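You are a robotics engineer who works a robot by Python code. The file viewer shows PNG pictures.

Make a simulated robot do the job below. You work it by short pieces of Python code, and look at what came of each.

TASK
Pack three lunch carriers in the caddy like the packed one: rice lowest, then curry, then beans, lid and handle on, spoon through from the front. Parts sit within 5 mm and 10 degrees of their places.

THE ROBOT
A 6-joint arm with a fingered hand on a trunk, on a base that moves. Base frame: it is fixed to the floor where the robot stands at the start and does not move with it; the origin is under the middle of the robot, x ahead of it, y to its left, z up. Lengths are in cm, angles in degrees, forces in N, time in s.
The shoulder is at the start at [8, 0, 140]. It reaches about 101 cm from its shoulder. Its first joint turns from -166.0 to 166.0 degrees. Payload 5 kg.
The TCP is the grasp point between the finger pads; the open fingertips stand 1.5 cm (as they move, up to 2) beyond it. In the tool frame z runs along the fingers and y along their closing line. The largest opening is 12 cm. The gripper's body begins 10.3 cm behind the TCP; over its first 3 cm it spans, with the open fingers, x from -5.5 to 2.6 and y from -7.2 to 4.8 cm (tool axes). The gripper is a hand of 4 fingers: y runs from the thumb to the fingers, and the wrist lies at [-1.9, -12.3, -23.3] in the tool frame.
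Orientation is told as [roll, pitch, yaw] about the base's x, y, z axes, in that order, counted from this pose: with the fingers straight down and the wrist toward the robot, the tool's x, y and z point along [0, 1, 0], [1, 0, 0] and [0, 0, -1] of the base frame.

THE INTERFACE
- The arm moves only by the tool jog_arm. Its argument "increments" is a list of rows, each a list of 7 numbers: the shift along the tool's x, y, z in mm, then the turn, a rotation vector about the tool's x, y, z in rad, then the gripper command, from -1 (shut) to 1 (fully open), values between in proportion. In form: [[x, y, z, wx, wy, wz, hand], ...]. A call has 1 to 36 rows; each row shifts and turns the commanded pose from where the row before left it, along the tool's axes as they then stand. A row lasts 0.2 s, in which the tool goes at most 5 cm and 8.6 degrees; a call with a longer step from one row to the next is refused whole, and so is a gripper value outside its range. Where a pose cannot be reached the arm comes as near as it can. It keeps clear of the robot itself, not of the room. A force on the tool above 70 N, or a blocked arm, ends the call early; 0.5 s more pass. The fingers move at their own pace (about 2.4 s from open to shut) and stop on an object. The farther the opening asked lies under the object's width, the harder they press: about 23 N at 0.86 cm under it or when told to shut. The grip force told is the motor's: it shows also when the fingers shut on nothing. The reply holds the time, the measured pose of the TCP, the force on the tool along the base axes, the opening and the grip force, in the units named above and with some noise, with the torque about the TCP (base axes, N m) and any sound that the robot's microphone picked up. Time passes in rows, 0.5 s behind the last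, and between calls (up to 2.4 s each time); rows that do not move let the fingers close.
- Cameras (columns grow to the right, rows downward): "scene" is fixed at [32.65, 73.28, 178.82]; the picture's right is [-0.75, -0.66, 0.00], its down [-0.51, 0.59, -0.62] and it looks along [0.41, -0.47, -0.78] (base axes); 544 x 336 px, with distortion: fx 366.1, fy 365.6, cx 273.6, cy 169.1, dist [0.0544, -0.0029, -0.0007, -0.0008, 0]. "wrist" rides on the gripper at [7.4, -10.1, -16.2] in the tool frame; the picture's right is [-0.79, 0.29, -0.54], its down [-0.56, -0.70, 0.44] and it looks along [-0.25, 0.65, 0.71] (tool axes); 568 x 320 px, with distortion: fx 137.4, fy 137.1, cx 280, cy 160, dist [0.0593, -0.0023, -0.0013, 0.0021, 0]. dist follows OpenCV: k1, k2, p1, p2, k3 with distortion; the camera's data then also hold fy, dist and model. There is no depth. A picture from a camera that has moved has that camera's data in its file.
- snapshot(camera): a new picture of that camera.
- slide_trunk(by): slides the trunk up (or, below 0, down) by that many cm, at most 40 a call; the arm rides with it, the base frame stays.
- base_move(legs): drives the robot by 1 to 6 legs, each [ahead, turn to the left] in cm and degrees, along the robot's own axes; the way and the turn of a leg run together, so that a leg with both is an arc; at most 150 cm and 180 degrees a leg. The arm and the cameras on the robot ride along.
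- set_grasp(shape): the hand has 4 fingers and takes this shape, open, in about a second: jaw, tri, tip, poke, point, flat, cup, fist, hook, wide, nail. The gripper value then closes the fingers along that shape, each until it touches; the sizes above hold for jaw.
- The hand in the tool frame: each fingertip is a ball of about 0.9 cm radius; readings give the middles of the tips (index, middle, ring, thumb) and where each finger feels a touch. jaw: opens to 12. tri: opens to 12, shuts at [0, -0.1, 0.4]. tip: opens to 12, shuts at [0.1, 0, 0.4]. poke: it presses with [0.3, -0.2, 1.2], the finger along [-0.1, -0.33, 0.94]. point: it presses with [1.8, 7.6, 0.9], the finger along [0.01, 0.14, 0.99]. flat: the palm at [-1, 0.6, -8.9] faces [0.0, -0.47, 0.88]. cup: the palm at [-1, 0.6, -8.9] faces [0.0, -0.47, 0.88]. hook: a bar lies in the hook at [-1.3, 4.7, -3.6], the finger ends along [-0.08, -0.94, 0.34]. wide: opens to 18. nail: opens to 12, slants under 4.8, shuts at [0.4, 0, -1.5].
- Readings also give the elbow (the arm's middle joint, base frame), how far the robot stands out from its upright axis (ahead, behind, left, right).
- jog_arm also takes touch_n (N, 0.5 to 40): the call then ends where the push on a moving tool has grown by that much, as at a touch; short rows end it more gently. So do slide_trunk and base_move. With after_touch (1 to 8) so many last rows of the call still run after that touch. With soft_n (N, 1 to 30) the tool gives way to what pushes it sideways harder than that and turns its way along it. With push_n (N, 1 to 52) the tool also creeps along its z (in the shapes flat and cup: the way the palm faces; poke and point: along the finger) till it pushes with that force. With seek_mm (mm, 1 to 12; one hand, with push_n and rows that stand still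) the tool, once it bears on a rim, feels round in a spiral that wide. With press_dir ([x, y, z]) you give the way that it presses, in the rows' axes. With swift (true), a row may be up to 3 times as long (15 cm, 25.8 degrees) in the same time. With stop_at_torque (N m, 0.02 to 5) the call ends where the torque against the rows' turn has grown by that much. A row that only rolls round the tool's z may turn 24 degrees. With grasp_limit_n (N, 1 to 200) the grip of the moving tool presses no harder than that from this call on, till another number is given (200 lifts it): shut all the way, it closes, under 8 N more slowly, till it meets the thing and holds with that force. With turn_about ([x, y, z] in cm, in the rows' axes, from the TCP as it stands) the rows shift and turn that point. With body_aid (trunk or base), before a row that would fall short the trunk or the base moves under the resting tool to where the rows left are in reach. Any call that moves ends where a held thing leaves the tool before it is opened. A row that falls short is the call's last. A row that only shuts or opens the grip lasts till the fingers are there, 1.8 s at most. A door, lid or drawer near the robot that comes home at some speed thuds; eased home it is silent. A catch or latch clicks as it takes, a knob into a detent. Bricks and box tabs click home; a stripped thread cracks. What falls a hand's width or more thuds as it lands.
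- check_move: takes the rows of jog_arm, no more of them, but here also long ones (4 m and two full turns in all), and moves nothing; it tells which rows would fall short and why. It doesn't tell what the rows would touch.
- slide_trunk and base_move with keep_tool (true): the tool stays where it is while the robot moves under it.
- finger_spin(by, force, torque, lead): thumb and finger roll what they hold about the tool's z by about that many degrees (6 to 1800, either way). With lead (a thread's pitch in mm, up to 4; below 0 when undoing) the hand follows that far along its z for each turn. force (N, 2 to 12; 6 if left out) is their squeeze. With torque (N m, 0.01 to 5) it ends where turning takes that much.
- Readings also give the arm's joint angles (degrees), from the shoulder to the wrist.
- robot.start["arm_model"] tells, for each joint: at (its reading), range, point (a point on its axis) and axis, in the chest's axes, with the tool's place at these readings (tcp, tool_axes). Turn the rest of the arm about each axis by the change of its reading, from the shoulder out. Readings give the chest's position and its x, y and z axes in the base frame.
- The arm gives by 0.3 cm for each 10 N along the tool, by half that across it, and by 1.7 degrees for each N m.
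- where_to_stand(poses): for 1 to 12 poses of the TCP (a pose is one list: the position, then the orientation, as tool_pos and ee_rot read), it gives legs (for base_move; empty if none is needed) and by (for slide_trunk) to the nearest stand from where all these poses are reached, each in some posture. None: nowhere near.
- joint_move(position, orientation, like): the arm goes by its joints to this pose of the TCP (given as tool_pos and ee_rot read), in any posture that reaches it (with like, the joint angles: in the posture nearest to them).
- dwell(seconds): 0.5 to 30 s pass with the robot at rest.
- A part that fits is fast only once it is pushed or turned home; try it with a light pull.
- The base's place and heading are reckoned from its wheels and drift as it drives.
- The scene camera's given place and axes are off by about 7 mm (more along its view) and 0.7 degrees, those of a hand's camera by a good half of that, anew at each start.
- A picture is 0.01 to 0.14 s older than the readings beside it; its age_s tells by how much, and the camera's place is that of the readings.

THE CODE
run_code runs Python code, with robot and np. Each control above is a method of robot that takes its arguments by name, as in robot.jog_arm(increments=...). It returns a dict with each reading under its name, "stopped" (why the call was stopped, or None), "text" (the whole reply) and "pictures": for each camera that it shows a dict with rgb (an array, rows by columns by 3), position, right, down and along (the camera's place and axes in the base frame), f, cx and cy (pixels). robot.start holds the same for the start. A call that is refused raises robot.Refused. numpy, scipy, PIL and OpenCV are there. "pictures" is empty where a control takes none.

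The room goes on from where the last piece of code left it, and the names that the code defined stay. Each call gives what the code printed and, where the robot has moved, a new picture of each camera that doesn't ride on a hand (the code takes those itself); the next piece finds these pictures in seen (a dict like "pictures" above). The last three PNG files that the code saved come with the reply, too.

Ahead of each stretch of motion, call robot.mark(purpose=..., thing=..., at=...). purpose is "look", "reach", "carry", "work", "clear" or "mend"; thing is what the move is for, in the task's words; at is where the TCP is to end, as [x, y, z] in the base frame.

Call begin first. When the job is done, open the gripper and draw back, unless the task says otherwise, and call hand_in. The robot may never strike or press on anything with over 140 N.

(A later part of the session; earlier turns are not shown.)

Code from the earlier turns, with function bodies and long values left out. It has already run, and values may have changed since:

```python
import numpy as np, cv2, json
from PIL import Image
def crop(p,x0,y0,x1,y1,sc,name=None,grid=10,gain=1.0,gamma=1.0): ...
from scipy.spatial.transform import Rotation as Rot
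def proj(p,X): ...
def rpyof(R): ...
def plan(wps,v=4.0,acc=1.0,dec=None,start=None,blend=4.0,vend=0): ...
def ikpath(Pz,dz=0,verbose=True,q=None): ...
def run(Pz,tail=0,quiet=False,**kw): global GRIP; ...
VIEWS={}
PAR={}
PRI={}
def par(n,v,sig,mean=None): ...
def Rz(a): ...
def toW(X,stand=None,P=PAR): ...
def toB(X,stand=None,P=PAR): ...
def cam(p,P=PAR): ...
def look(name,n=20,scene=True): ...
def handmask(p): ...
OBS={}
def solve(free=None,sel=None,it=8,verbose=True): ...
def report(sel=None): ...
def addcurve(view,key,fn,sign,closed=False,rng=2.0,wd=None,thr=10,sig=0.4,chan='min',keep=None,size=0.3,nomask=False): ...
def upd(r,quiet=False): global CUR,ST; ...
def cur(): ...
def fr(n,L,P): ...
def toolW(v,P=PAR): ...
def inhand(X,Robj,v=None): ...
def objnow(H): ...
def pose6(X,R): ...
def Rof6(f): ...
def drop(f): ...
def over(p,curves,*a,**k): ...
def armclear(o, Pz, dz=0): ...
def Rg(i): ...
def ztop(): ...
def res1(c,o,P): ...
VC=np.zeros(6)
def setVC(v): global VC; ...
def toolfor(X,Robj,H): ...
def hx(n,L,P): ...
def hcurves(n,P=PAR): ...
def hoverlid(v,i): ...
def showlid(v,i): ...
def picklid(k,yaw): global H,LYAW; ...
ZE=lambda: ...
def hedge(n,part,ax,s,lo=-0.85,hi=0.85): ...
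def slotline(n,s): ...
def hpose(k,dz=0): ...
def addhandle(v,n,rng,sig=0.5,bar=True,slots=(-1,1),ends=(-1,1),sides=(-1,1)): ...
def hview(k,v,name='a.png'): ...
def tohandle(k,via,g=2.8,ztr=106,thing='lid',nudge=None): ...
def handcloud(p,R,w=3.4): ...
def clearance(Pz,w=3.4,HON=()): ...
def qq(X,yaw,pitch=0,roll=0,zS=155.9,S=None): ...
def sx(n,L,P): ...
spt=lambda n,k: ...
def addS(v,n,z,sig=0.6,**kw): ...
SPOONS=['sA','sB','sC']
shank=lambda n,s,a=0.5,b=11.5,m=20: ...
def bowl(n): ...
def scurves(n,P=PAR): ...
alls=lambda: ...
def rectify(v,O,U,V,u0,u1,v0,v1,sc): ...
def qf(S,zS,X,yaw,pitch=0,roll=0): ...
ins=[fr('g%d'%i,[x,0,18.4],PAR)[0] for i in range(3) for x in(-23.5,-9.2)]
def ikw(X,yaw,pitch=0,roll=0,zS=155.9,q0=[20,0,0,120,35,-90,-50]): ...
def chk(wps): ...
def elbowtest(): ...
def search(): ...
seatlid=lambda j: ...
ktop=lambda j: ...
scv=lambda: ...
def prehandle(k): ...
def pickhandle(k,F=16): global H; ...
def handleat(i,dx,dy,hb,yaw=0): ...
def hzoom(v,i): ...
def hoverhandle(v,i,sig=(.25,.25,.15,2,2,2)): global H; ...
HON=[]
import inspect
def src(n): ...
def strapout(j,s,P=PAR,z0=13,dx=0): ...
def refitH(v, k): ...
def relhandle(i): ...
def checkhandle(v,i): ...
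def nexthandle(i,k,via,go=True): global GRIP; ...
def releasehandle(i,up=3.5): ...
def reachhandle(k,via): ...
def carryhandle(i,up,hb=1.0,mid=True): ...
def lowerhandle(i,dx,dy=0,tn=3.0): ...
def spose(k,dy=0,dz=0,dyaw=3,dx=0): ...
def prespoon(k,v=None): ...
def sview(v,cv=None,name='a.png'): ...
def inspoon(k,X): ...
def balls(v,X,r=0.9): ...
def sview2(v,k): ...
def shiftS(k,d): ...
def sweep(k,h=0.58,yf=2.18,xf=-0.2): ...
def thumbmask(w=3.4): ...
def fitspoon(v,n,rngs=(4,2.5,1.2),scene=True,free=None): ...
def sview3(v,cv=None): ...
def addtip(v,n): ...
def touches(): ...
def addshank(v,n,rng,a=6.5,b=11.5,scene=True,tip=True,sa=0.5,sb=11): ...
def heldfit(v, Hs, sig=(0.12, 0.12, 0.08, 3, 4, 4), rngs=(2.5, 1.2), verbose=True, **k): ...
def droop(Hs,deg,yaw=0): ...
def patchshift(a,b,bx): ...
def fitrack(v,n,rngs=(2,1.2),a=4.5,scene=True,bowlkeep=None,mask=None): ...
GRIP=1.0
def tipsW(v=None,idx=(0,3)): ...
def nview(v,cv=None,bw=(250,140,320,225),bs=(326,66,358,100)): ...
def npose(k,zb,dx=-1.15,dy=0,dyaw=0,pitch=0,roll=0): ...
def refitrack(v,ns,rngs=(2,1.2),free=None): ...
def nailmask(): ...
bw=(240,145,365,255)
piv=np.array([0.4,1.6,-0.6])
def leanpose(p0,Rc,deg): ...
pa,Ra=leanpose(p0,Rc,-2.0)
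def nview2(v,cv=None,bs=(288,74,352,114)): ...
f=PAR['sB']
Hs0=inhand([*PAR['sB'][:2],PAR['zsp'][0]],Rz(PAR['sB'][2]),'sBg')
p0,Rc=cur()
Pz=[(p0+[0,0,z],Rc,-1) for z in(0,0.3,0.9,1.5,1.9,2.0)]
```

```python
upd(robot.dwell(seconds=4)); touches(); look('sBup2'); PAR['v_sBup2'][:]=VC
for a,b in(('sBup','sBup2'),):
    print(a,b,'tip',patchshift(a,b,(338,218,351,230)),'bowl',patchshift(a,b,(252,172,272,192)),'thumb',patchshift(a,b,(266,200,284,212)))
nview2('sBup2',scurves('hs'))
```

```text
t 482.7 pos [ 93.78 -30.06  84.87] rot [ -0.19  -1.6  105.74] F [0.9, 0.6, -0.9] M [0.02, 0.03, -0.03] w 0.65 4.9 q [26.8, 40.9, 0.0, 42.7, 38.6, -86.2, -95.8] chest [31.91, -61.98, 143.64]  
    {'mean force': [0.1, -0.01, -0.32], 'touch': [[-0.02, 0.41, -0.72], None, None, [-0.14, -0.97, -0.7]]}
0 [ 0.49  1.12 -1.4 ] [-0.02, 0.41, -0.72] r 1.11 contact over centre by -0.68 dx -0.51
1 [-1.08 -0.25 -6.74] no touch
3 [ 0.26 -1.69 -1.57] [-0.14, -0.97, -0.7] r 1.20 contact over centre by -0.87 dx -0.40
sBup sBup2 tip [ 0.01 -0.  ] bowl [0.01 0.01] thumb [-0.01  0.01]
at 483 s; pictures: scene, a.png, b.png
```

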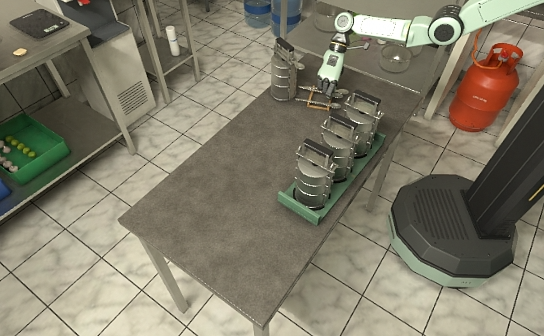

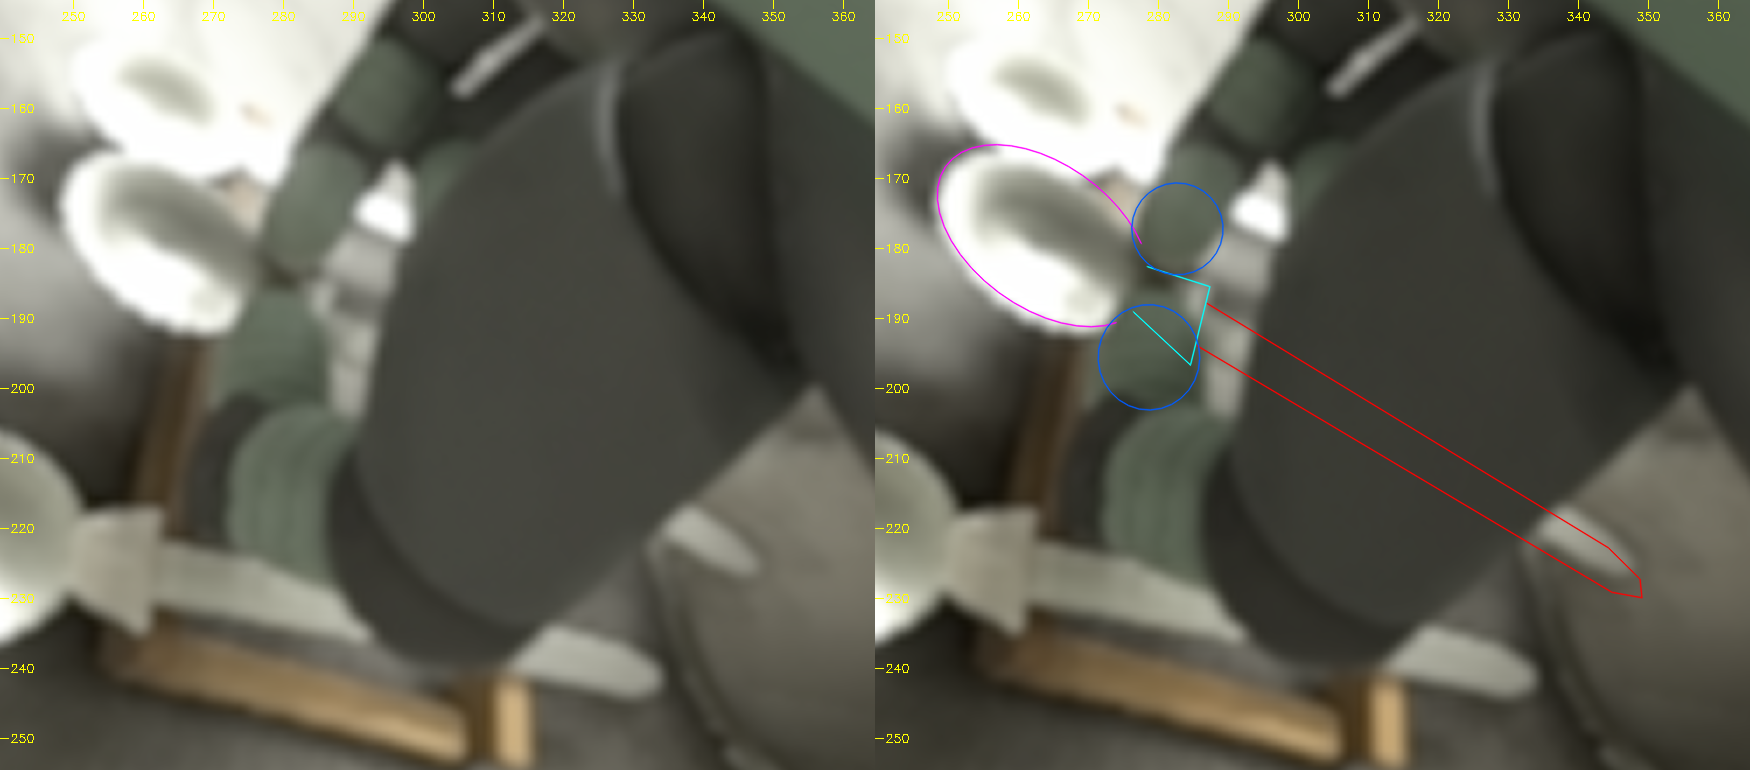

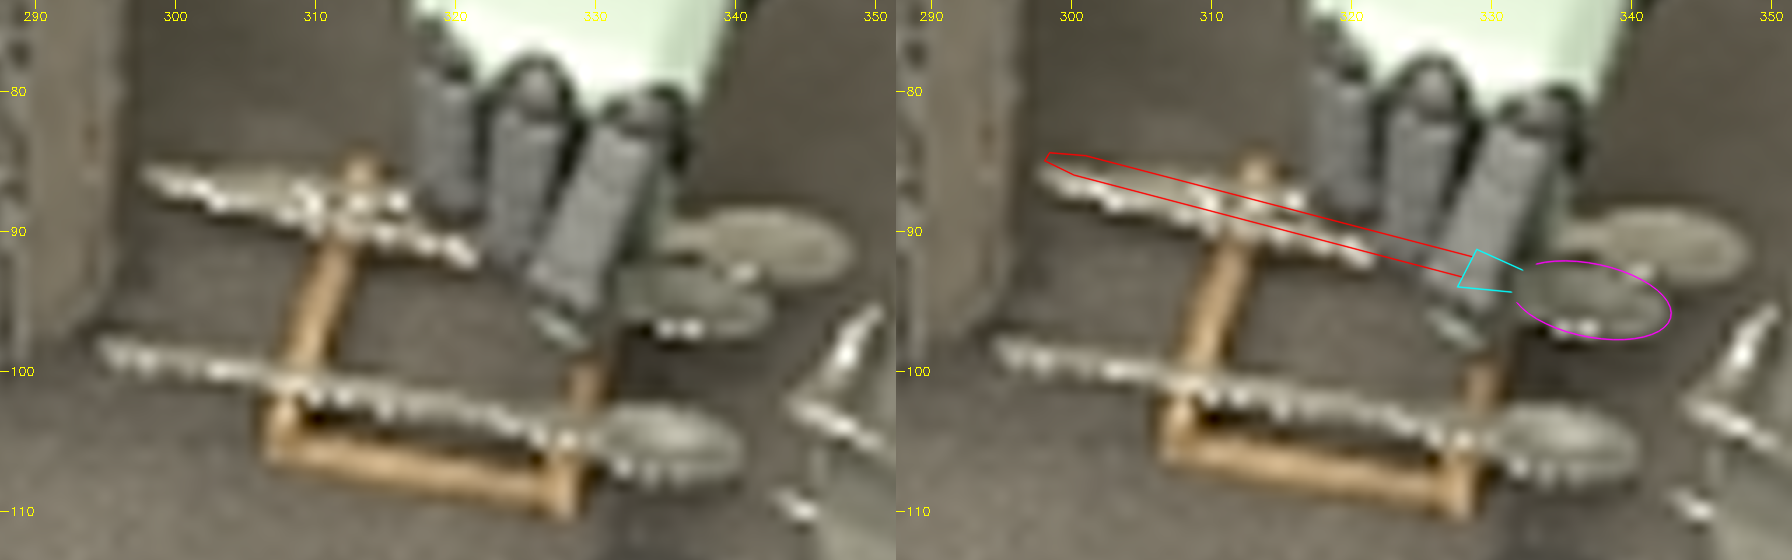

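```python
from scipy.optimize import least_squares
def pinchmask():
    m=np.zeros((320,568),np.uint8)
    cv2.fillPoly(m,[np.array([(263,224),(267,202),(272,188),(277,184),(276,174),(283,160),(298,138),(312,118),(335,110),(390,125),(440,130),(520,155),(568,145),(568,320),(450,320),(420,280),(356,202),(315,239),(302,243),(278,232)],np.int32)],1); return m
def heldfit(v,Hs,sig=(.12,.12,.08,3,8,3),rngs=(2.5,1.2),verbose=True,scene=True,sa=3,sb=11.5,usebowl=True):
    VIEWS[v]['mask']=pinchmask(); drop(lambda q:q[1][:2]=='hs'); sig=np.array(sig); c0=[-0.9,0,-0.13]
    t,R=toolW(v); par('hs',pose6(t+R@Hs[0],R@Hs[1]),[1,1,1,*sig[3:]]); B0=sx('hs',c0,PAR)[0]
    for rng in rngs:
        addshank(v,'hs',rng,a=9.5,b=11.8,scene=scene,sa=sa,sb=sb)
        if usebowl: addcurve(v,'hsbowl',bowl('hs'),0,rng=rng,chan='min',thr=20,sig=0.6)
        x0=PAR['hs'].copy(); keys=[q for q in OBS if q[1][:2]=='hs']; cams={q[0]:cam(q[0]) for q in keys}
        def res(x):
            PAR['hs'][:]=x; return np.r_[np.concatenate([res1(cams[q[0]],OBS[q],PAR) for q in keys]),(sx('hs',c0,PAR)[0]-B0)/sig[:3],(x[3:]-PRI['hs'][0][3:])/sig[3:]]
        PAR['hs'][:]=least_squares(res,x0,loss='soft_l1').x
    if verbose: report(lambda q:q[1][:2]=='hs')
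    Hn=inhand(PAR['hs'][:3],Rof6(PAR['hs']),v); drop(lambda q:q[1][:2]=='hs')
    print('hs',PAR['hs'],'tip in tool',Hn[0]+Hn[1]@[PAR['sd'][0],0,0],'neck',Hn[0]+Hn[1]@c0); return Hn
def turn(Hs,yaw=0,pitch=0,roll=0,c=(-0.9,0,0)):
    b=Hs[0]+Hs[1]@c; R=Hs[1]@Rz(yaw)@Rot.from_euler('y',pitch,degrees=True).as_matrix()@Rot.from_euler('x',roll,degrees=True).as_matrix(); return (b-R@c,R)
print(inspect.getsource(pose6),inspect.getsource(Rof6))
Hs=heldfit('sBup2',turn(Hs0,2,1,-8),scene=False)
nview2('sBup2',scurves('hs'))
Image.fromarray(crop(cam('sBup2'),300,170,460,320,6,gamma=.7)).save('c.png')
```

```text
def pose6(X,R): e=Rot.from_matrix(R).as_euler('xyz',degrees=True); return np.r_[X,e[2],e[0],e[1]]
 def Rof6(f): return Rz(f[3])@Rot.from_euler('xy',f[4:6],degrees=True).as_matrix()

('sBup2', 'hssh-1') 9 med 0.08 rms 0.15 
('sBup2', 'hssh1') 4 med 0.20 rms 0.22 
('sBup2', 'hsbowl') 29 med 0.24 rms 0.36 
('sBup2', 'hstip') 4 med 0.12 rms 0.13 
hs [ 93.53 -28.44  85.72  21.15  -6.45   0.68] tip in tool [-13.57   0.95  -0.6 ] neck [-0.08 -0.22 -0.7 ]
at 483 s; pictures: a.png, b.png, c.png
```

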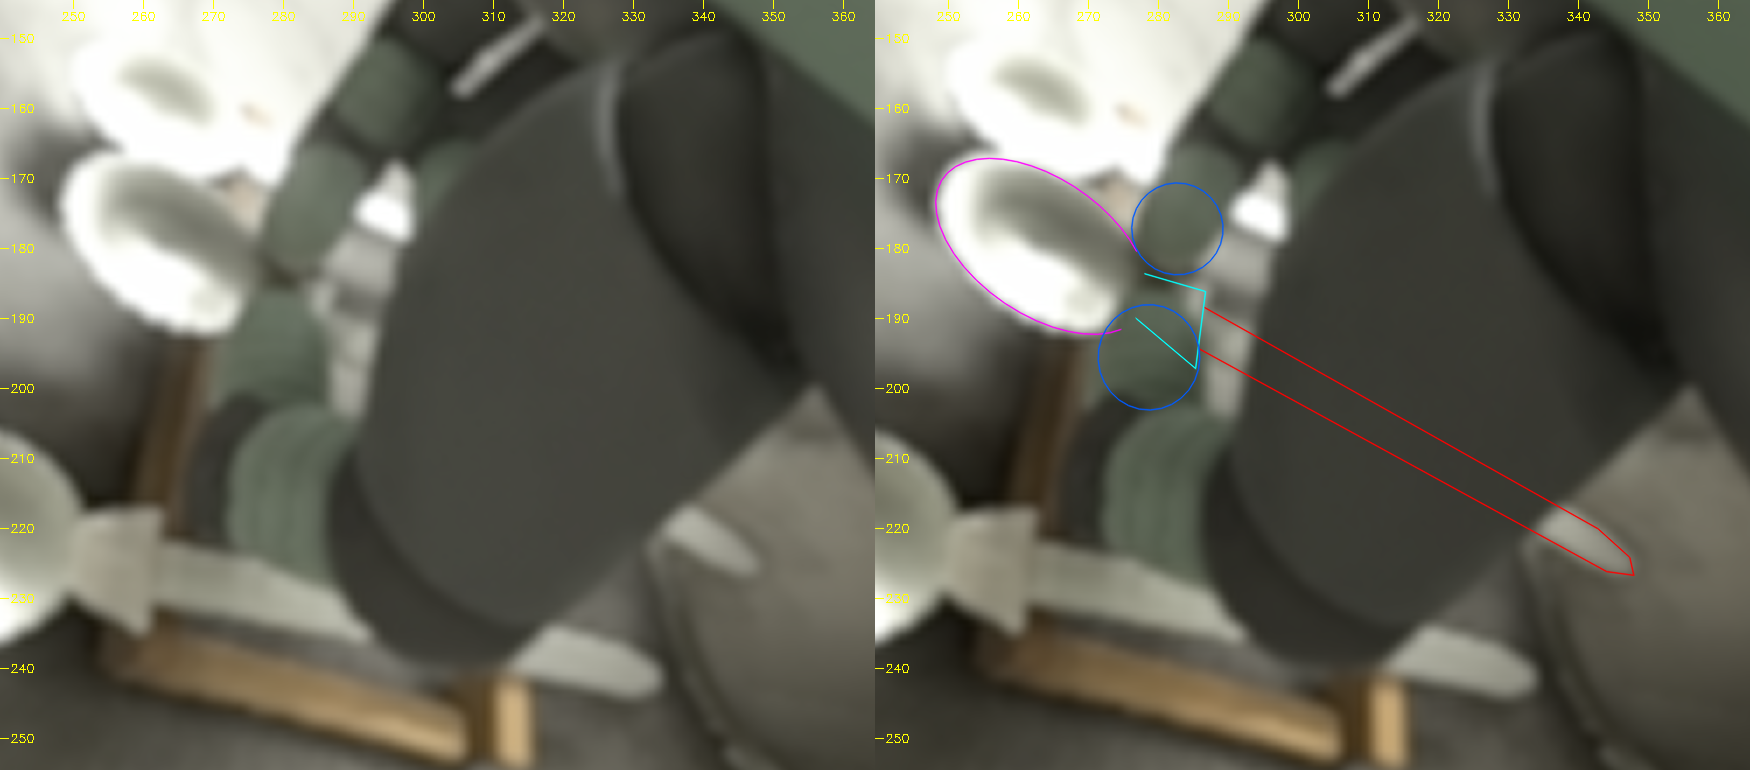

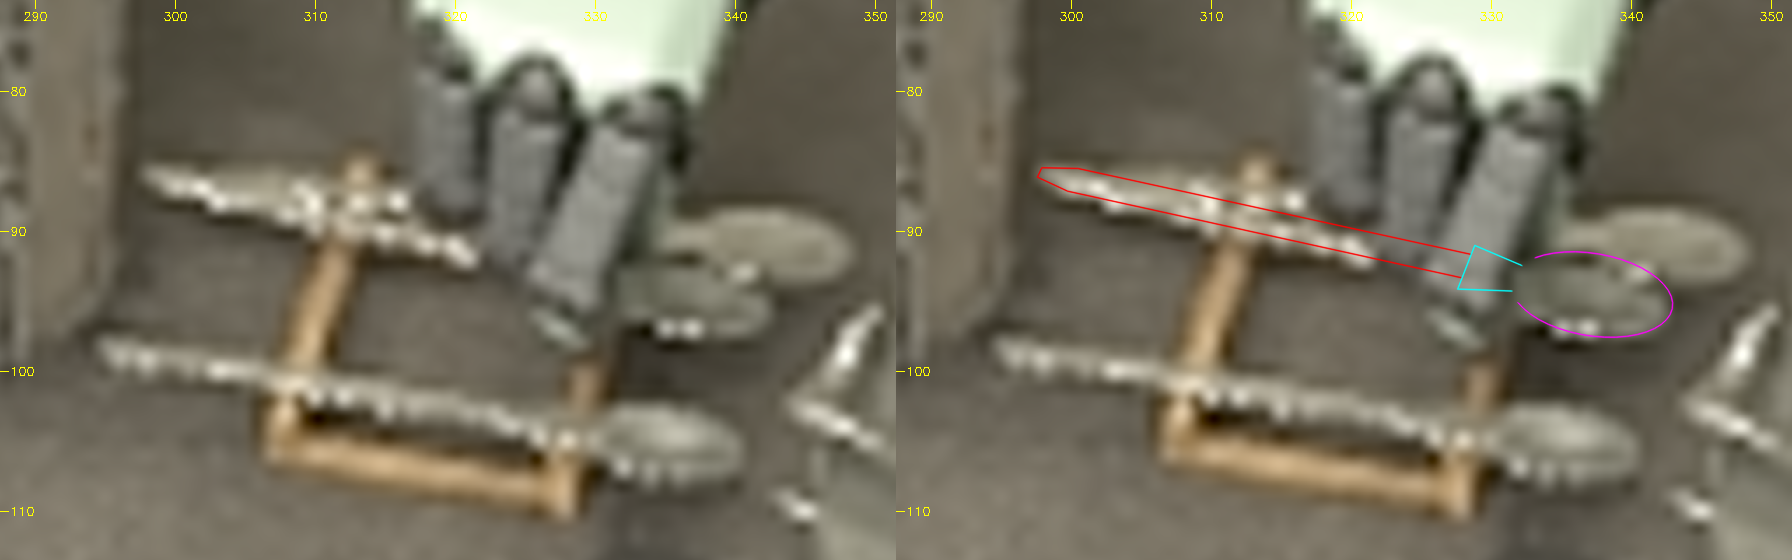

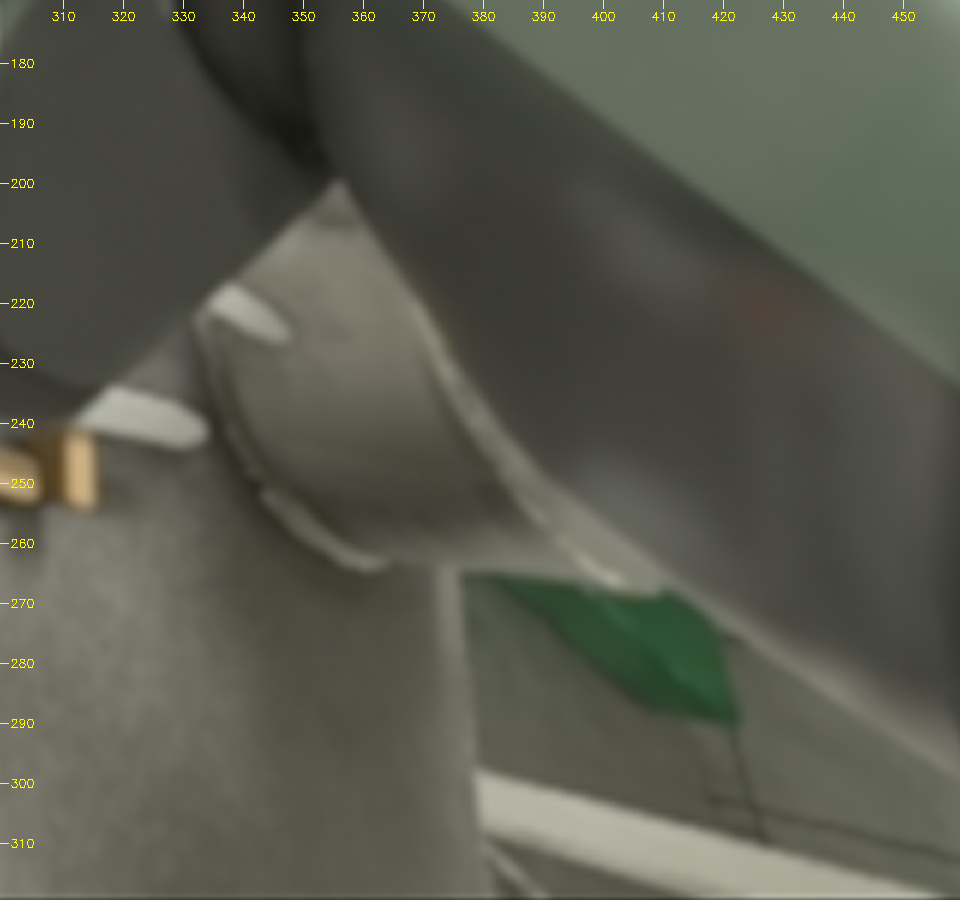

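```python
ZH=101.5; XF=5.39+0.15
def Rspoon(yaw,roll=0,pitch=0): return Rz(yaw)@Rot.from_euler('xy',[roll,pitch],degrees=True).as_matrix()
def spoonat(i,tipx,dy=0,dz=0,yaw=0,pitch=0,roll=-2):
    # tool pose that puts the middle of the spoon's tip at frame (tipx,dy), height ZH+dz
    R=Rspoon(PAR['g%d'%i][2]+yaw,roll,pitch); T=np.r_[PAR['g%d'%i][:2],ZH+dz]+Rg(i)@[tipx,dy,0]
    return toolfor(T-R@[PAR['sd'][0],0,-0.13],R,Hs)
def spoonclear(Pz):
    out=[]
    L=np.c_[np.linspace(-5.9,12.64,20),np.zeros(20),np.zeros(20)]
    for p,R,g in Pz:
        X=toW(p+VC[:3]+(Hs[0]+L@Hs[1].T)@R.T); best=np.hypot(np.linalg.norm(X[:,:2]-[109.4,-20],axis=1)-5.3,0).min()
        for i in range(3):
            Lc=(X-np.r_[PAR['g%d'%i][:2],0])@Rg(i); d=np.hypot(np.maximum(np.hypot(Lc[:,0],Lc[:,1])-5.1,0),np.maximum(Lc[:,2]-99.2,0))
            box=lambda c,h: np.linalg.norm(np.maximum(np.abs(Lc-c)-h,0),axis=1)
            d=np.minimum(d,box([0,0,93],[6.3,1.7,12.7])); best=min(best,d.min())
        out.append(best)
    return np.round(out,1)
def carryplan(i,gap=2.3):
    X0,Rs=objnow(Hs); y0=pose6(X0,Rs)[3]; W=lambda X,yaw,roll,b:(*toolfor(X,Rspoon(yaw,roll),Hs),None,b)
    wp=[W(X0+Rz(y0)@[-3.5,-0.8,3.5],y0-2,-6,3),W([73,-29.5,96],8,-5,8)]
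    if i<2: wp+=[W([48.5,-25,101.7],2,-3,11),(*spoonat(i,-XF-gap-1.2,-6),None,5)]
    else: wp+=[W([50,-26,101.7],2,-3,9),(*spoonat(i,-XF-gap-0.8,-4),None,3)]
    wp+=[(*spoonat(i,-XF-gap),None)]
    Pz=plan(wp,v=3.6,acc=0.5,dec=0.4); o=ikpath(Pz); print(armclear(o,Pz),'hand',clearance(Pz,4.5,HON),'spoon',spoonclear(Pz)); assert o[:,7].max()<0.2
    return Pz
Pz=carryplan(0); print(rpyof(Pz[-1][1]),Pz[-1][0])
```

```text
rows 31 ikerr 0.01 qmin [ -35.  -12.    0.   43.   10. -103.  -96.] qmax [ 28.  41.   0. 143.  40. -77. -13.] dq 9.0 elbow zmin [ 38. -56. 103.]
(np.float64(23.4), array([ 66., -48., 115.])) hand [15.  14.9 14.8 14.5 14.  12.8 10.9  8.8  6.8  5.3  4.5  3.9  4.3  5.8  7.4  9.3 10.9 12.  12.8 13.2 13.5 13.2 12.6 12.5 12.7 12.8 12.1 11.7 11.5
 11.3 11.2 11.2] spoon [ 0.3  0.6  1.2  2.1  3.5  5.3  7.5 10.1 13.2 12.2 11.2 10.4  9.5  8.7  7.9  7.4  7.1  6.5  4.4  3.8  3.7  5.8  3.5  2.9  3.1  4.8  4.3  2.7  1.9
  1.7  1.6  1.5]
[-0.49 -6.1  90.62] [ 49.4   10.76 100.79]
at 483 s; pictures: none, as the robot has not moved
```

```python
robot.mark(purpose='carry',thing='spoon',at=spoonat(0,-XF+12.64)[0].round(1).tolist())
r=run(Pz,tail=1); touches()
look('sBh',n=30); PAR['v_sBh'][:]=VC; PAR['hs'][:]=pose6(*objnow(Hs))
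def holeout(j,s,w=0.6,h=0.32,dx=0.0):
    z=ZH-PAR['zs'][0]; x=s*5.39-0.15+dx
    return fr('g%d'%j,[[x,w,z+h],[x,-w,z+h],[x,-w,z-h],[x,w,z-h],[x,w,z+h]],PAR)
for j in range(3): par('m%d'%j,[*PAR['g%d'%j][:2],ztop()-2.08,PAR['g%d'%j][2],0,0],[.2,.2,.15,1,2,1])
def iview(v,i,bw=(322,195,382,255),half=(30,22),cu=None):
    cv=scurves('hs')+[(strapout(i,s,z0=16.5,dx=-0.15),3) for s in(-1,1)]+[(holeout(i,s),1) for s in(-1,1)]+hcurves('m%d'%i)[:2]
    Image.fromarray(np.hstack([crop(cam(v),*bw,15,gamma=.7),over(cam(v),cv,bw,15)])).save('a.png')
    u=np.round(proj(cam(v+'_s'),sx('hs',[12.64,0,0],PAR) if cu is None else cu)[0]).astype(int); bx=(u[0]-half[0],u[1]-half[1],u[0]+half[0],u[1]+half[1]); sc=900//(2*half[0])
    Image.fromarray(np.hstack([crop(cam(v+'_s'),*bx,sc,gamma=.8),over(cam(v+'_s'),cv,bx,sc)])).save('b.png')
iview('sBh',0)
Image.fromarray(crop(cam('sBh'),200,110,480,320,5,gamma=.7)).save('c.png')
```

```text
t 489.3 pos [ 49.53  10.66 100.99] rot [-0.55 -6.28 90.78] F [0.0, 0.1, 0.0] M [-0.01, 0.0, -0.01] w 0.64 5.4 q [-35.3, 28.4, 0.0, 90.6, 10.1, -76.9, -13.8] chest [31.89, -61.96, 143.64]  
    {'touch': [[0.12, 0.56, -0.76], None, None, [0.07, -1.03, -0.68]]}
0 [ 0.49  1.12 -1.4 ] [0.12, 0.56, -0.76] r 0.93 contact over centre by -0.64 dx -0.37
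1 [-1.08 -0.25 -6.74] no touch
3 [ 0.26 -1.69 -1.57] [0.07, -1.03, -0.68] r 1.12 contact over centre by -0.89 dx -0.19
at 489 s; pictures: scene, a.png, b.png, c.png
```

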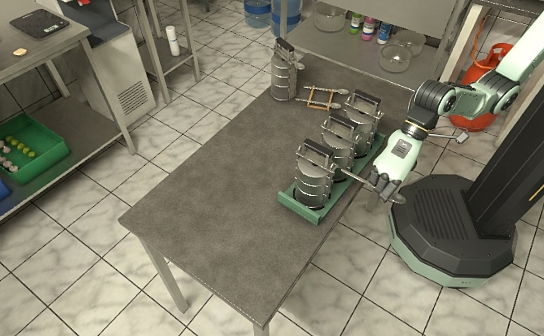

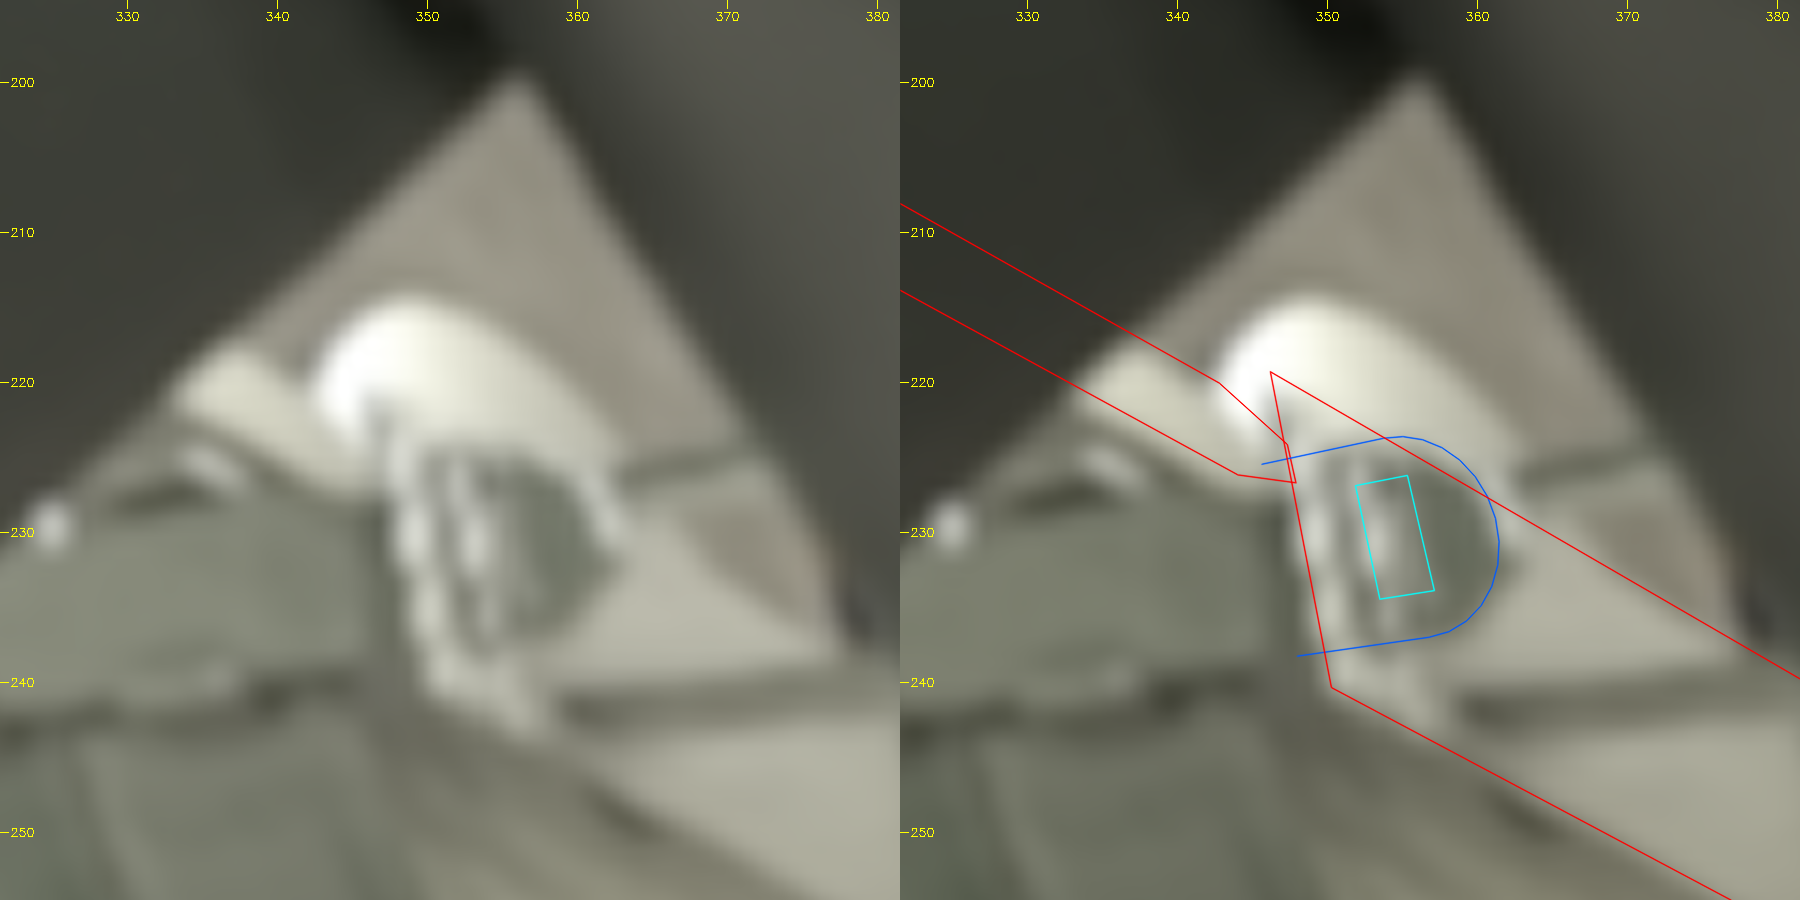

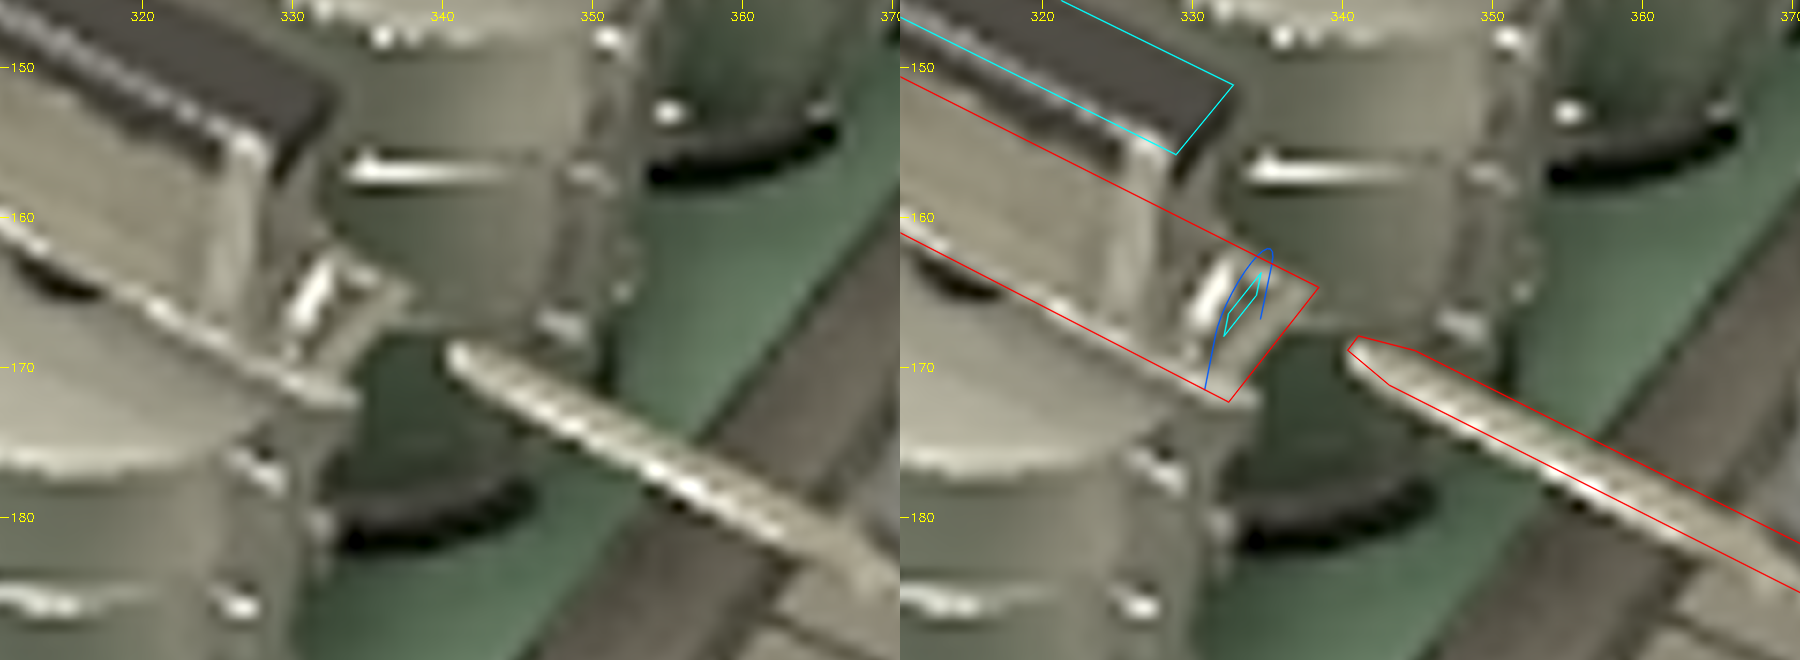

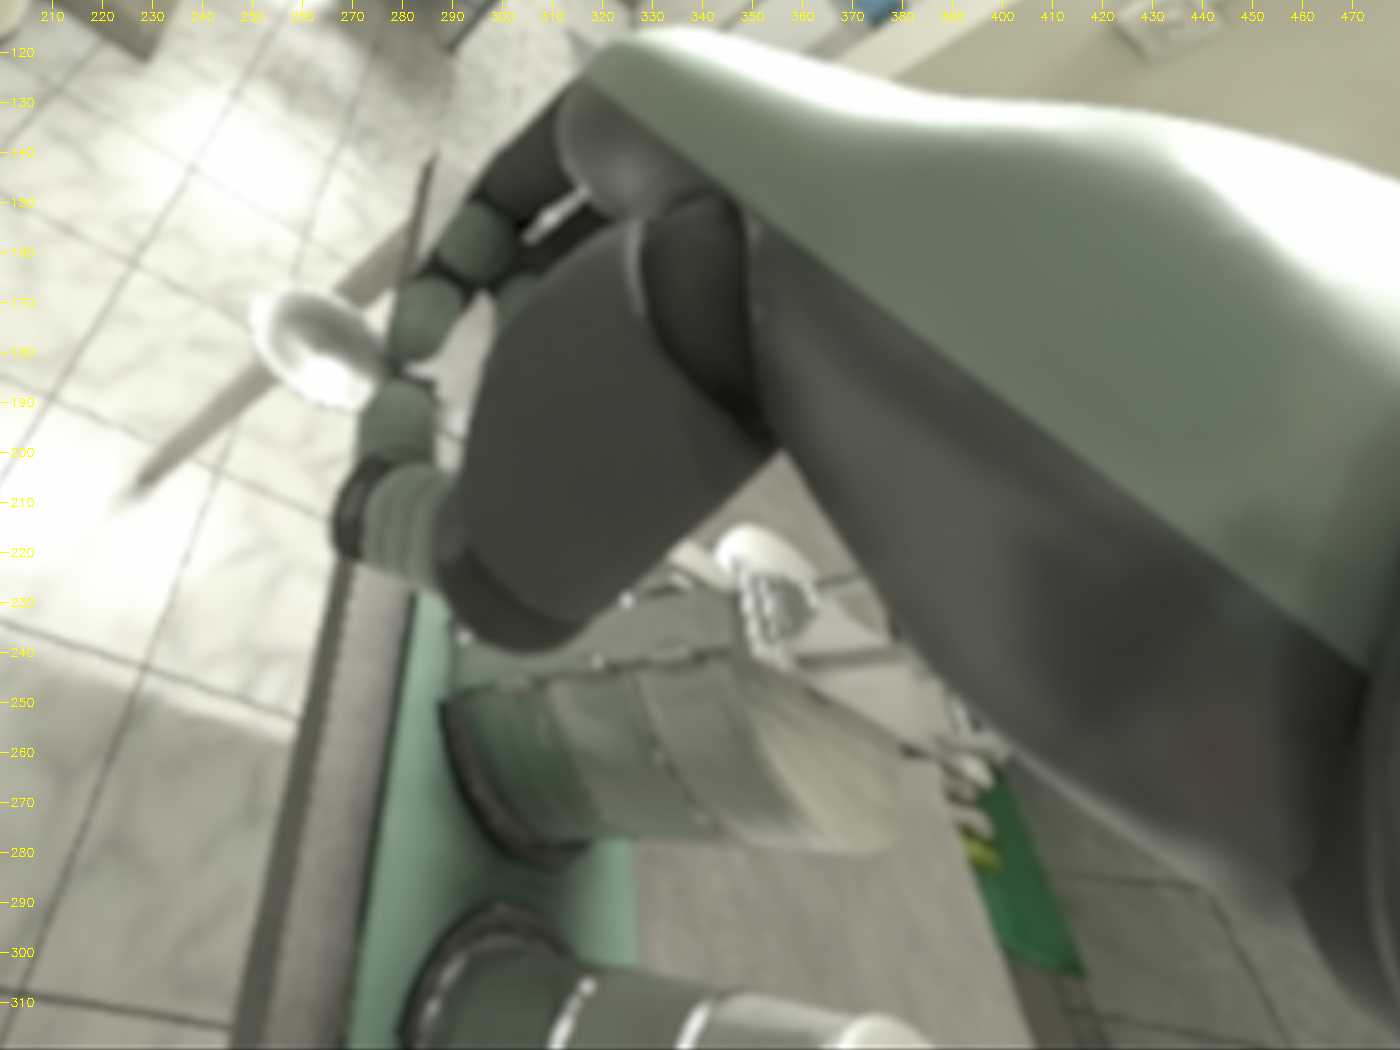

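```python
def strapface(v,i,s=-1,sc=110,lo=None,hi=None,z0=99.6,dx=-0.15):
    O=np.r_[PAR['g%d'%i][:2],0]+Rg(i)@[s*5.39+dx,0,0]; U=Rg(i)@[0,-1,0]; V=np.array([0,0,1.])
    im=rectify(v,O,U,V,-1.9,1.9,z0,103.3,sc)
    if lo is not None: im=(np.clip((im.astype(float)-lo)/(hi-lo),0,1)*255).astype(np.uint8)
    return im
g=VIEWS['sBh']['rgb'].mean(2); print(g[224:240,346:365].round(0).astype(int))
ims=[strapface('sBh',0,lo=50,hi=200)]+[strapface(v,0,lo=40,hi=180) for v in('lBh','lBdn','lAdn')]
ims2=[strapface(v,j,lo=40,hi=180) for v,j in(('lAh',1),('lAdn',1),('lCh',2),('lCdn',2))]
Image.fromarray(np.vstack([np.hstack(ims),np.hstack(ims2)])).save('a.png')
Image.fromarray(crop(cam('sBh'),340,215,370,247,30,gamma=1.3,grid=2)).save('b.png')
```

```text
[[180 160 190 190 176 170 166 163 165 162 160 167 172 168 164 158 145 126 113]
 [166 160 193 181 146 136 146 133 130 133 126 137 157 163 162 156 142 122 104]
 [150 152 186 173 134 129 154 125 102 107  98  99 117 134 152 159 132 100  86]
 [125 130 164 165 136 132 157 128  96  95  88  82  87 100 134 163 141 104  95]
 [ 90  92 133 165 147 130 152 141 118 107  94  83  81  86 111 148 154 128 116]
 [ 70  72 131 184 162 122 139 158 138 115  97  84  81  83  94 134 168 151 133]
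 [ 68  72 137 193 169 118 134 176 153 119  99  84  80  82  87 121 160 159 149]
 [ 71  73 132 186 166 120 134 179 156 122 104  87  79  80  83 101 131 146 151]
 [ 75  72 112 158 155 125 127 163 146 121 107  90  79  79  82  89 106 129 148]
 [ 79  72  87 129 156 135 113 130 131 118 107  95  83  80  84  92 109 134 150]
 [ 81  73  79 126 169 147 103 106 126 115 104 100  88  82  89 107 129 148 156]
 [ 81  73  81 132 177 154 106 104 132 114  95  94  86  86 100 123 145 155 158]
 [ 82  73  80 128 171 154 114 108 131 113  93  90  89  97 116 137 151 156 157]
 [ 84  73  77 110 148 150 125 107 117 113 105 103 106 116 131 144 151 153 154]
 [ 80  74  74  93 131 158 144 120 115 127 124 120 124 131 138 144 148 149 149]
 [ 74  74  75  86 128 167 160 147 139 146 136 124 125 129 133 136 138 139 139]]
at 489 s; pictures: a.png, b.png
```

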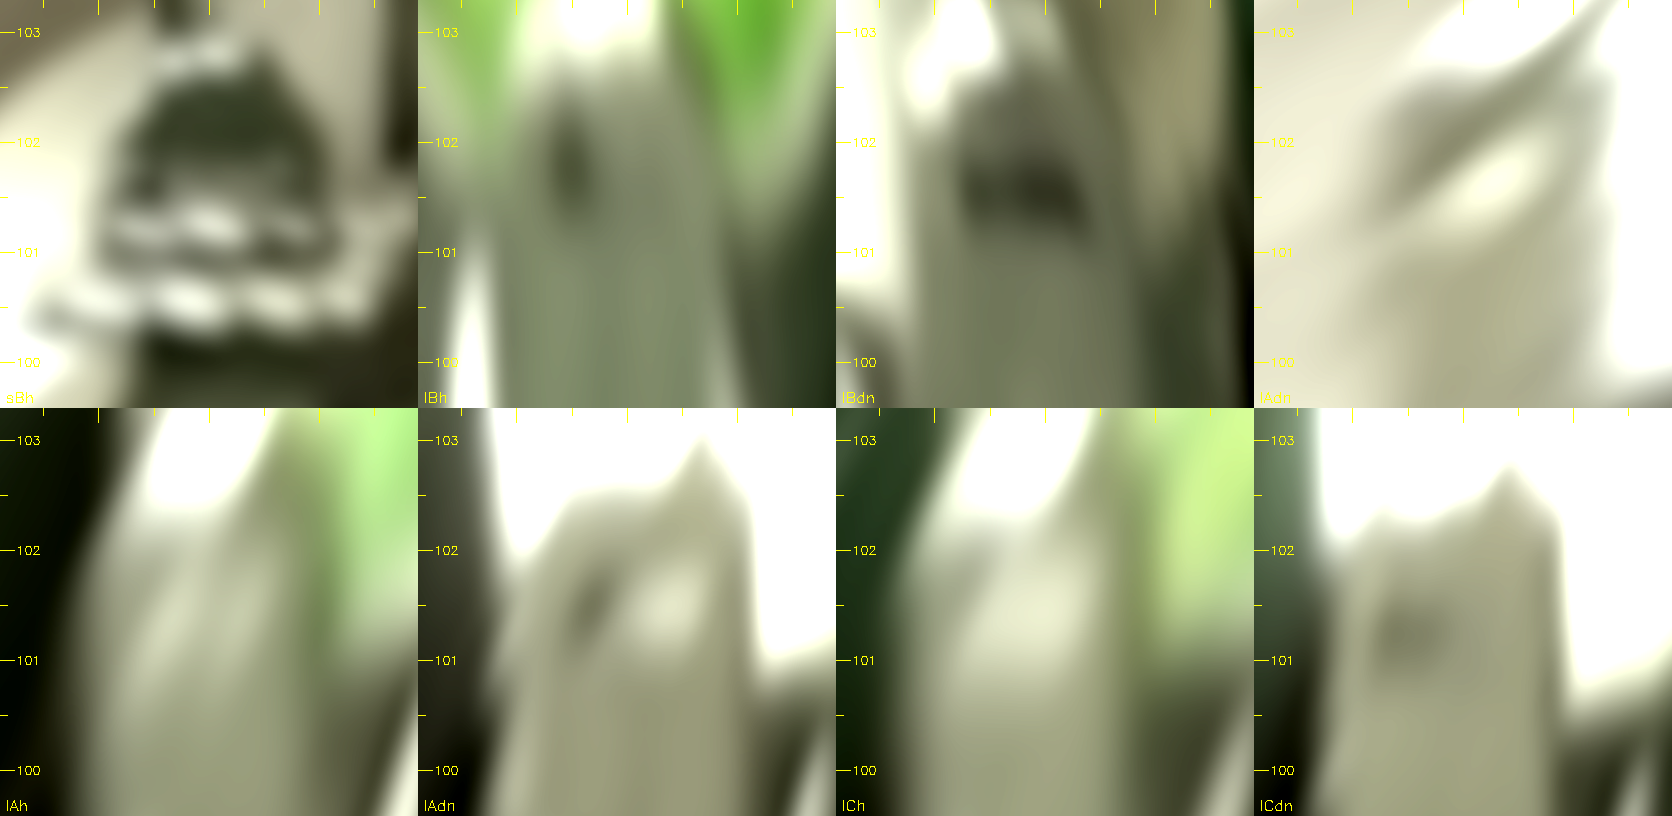

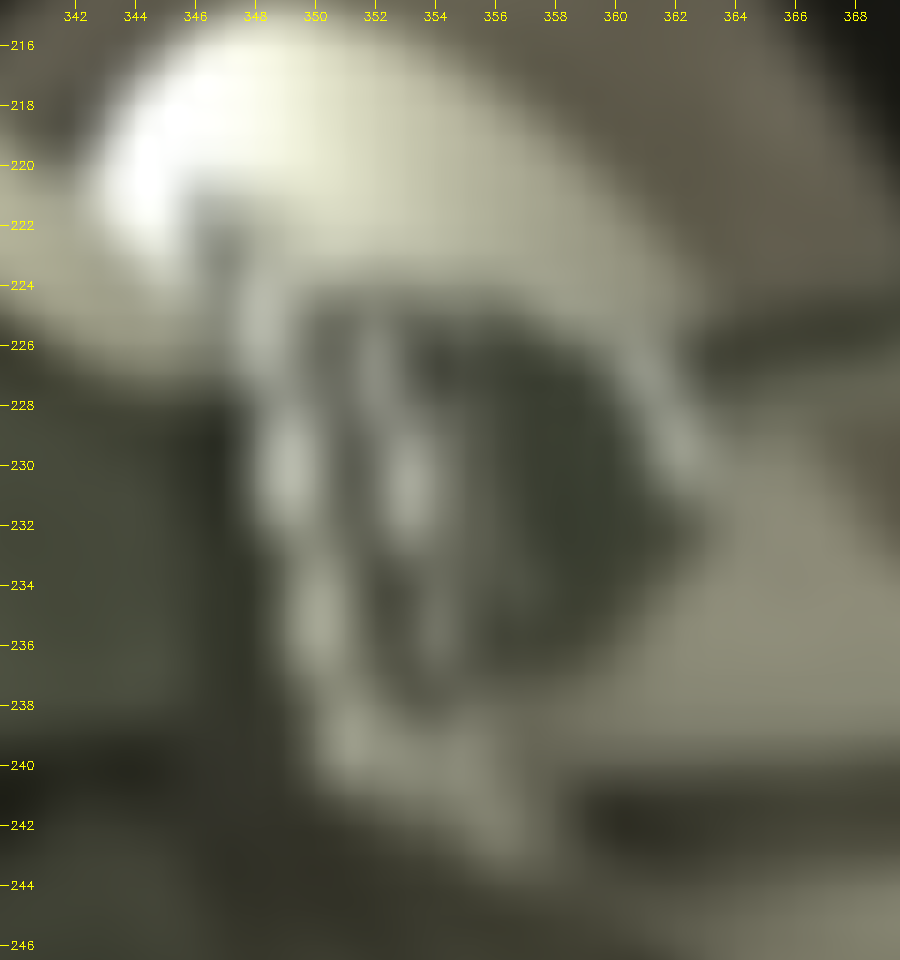

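```python
E0=np.array([104.2,-19.2,100.2]); c_=[]
for v,p in VIEWS.items():
    if p['cam']!='wrist': continue
    try: c=cam(v)
    except Exception as e: continue
    d=E0-c['position']
    if d@c['along']<0.3*np.linalg.norm(d): continue
    u=proj(c,E0)[0]
    if 10<u[0]<558 and 8<u[1]<312 and handmask(None)[int(u[1]),int(u[0])]==0: c_.append((np.linalg.norm(d),v,u.round(0),d.round(0)))
c_.sort(key=lambda t:t[0])
for t in c_[:14]: print(t)
ims=[]
for dist,v,u,d in c_[:8]:
    h=int(max(14,137*9/dist*1.2)); u=u.astype(int); im=crop(cam(v),u[0]-h,u[1]-h,u[0]+h,u[1]+h,460/(2*h)+1e-6,gamma=.8,grid=0)[:460,:460].copy(); cv2.putText(im,v,(5,20),0,0.6,(255,255,0)); ims.append(im)
while len(ims)<8: ims.append(ims[0]*0)
Image.fromarray(np.vstack([np.hstack(ims[:4]),np.hstack(ims[4:])])).save('a.png')
```

```text
(np.float64(46.300276665749855), 'b1dn', array([402., 280.]), array([ 43.,   3., -18.]))
(np.float64(47.74637450717055), 'b1h', array([393., 305.]), array([ 43.,  -0., -22.]))
(np.float64(50.66903654390383), 'lAh', array([398., 275.]), array([ 45., -11., -21.]))
(np.float64(52.33198716973546), 'lCpre', array([341.,  19.]), array([44., 29., -3.]))
(np.float64(60.11267339743822), 's0', array([233.,  97.]), array([ 48.,   2., -37.]))
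(np.float64(68.90673991106317), 'W0', array([317.,  89.]), array([ 65., -11., -21.]))
at 489 s; pictures: a.png
```

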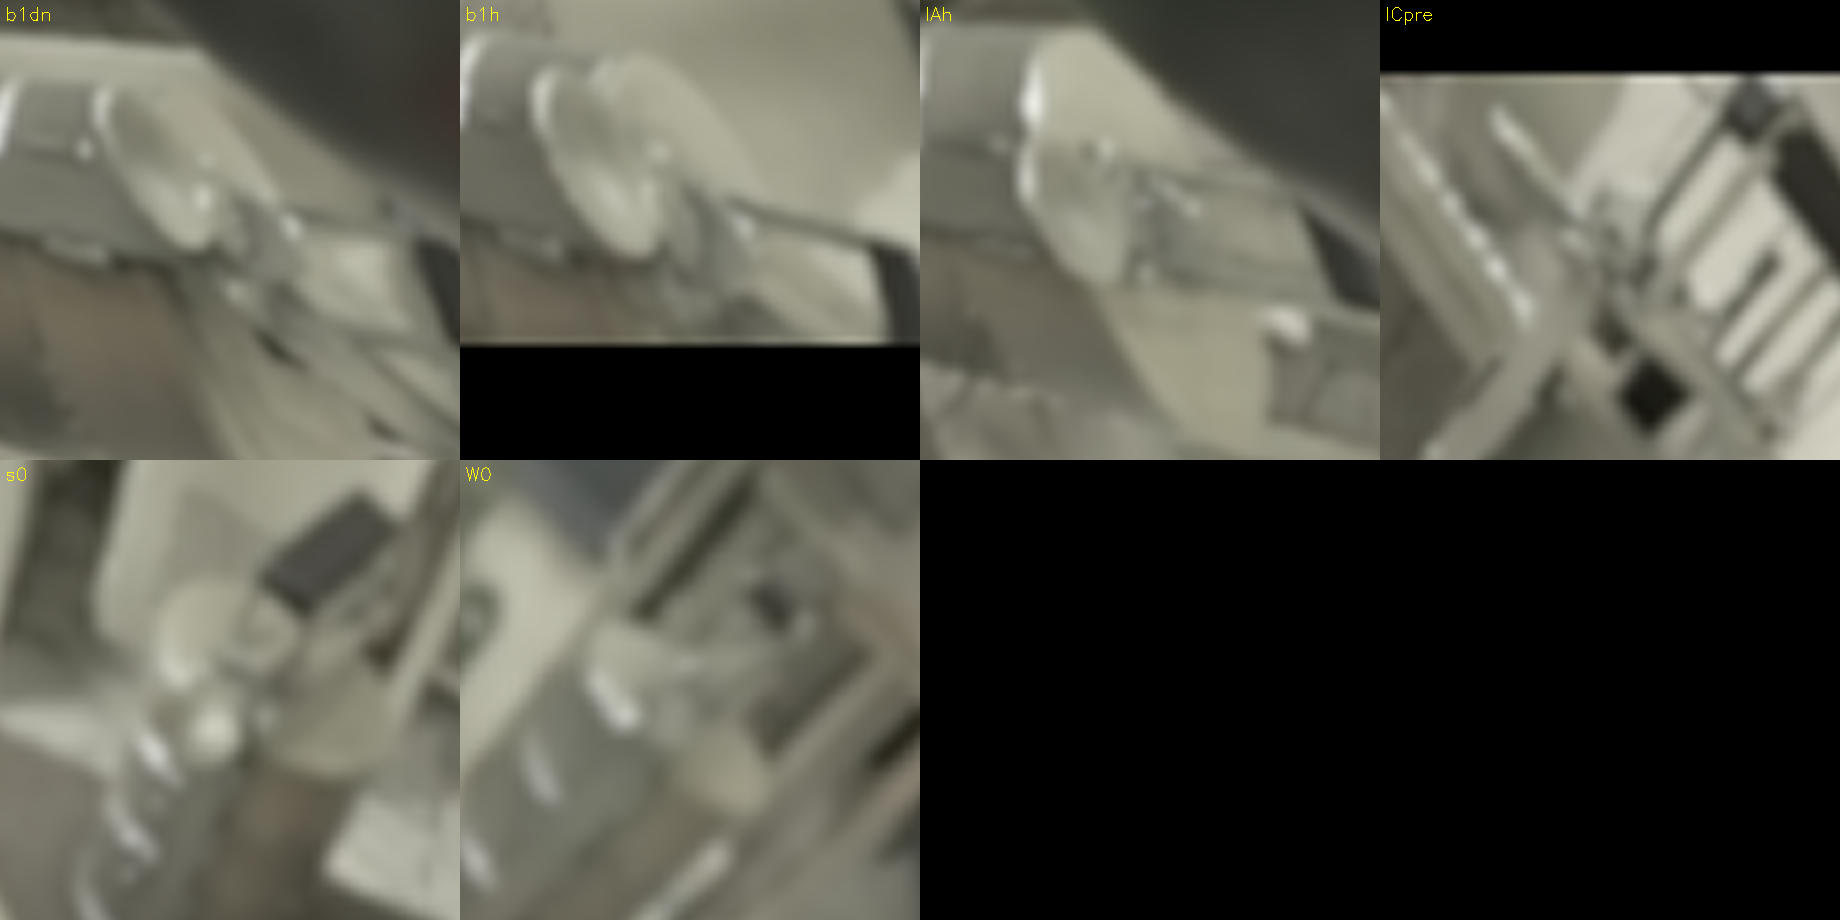

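```python
vs=[v for v in VIEWS if v.endswith('_s')][-45:]
pe=dict(cam('sBh_s')); pe['rgb']=np.median([VIEWS[v]['rgb'] for v in vs],0); pe['name']='Sex'; VIEWS['Sex']=dict(VIEWS['sBh_s']); VIEWS['Sex']['rgb']=pe['rgb']; VIEWS['Sex']['name']='Sex'
par('me',[109.4,-20,ztop()-2.08-1.5,-9,0,0],[1,1,.01,4,.01,.01])
def exspoon(h): return pose6(hx('me',[-XF,0,0.28+h],PAR)[0],Rof6(PAR['me']))
par('se',exspoon(0.55),1)
bx=(268,32,308,76)
Image.fromarray(np.hstack([crop(cam('Sex'),*bx,22,gamma=.9,grid=5),over(cam('Sex'),hcurves('me')+scurves('se'),bx,22)])).save('a.png')
```

```text
at 489 s; pictures: a.png
```

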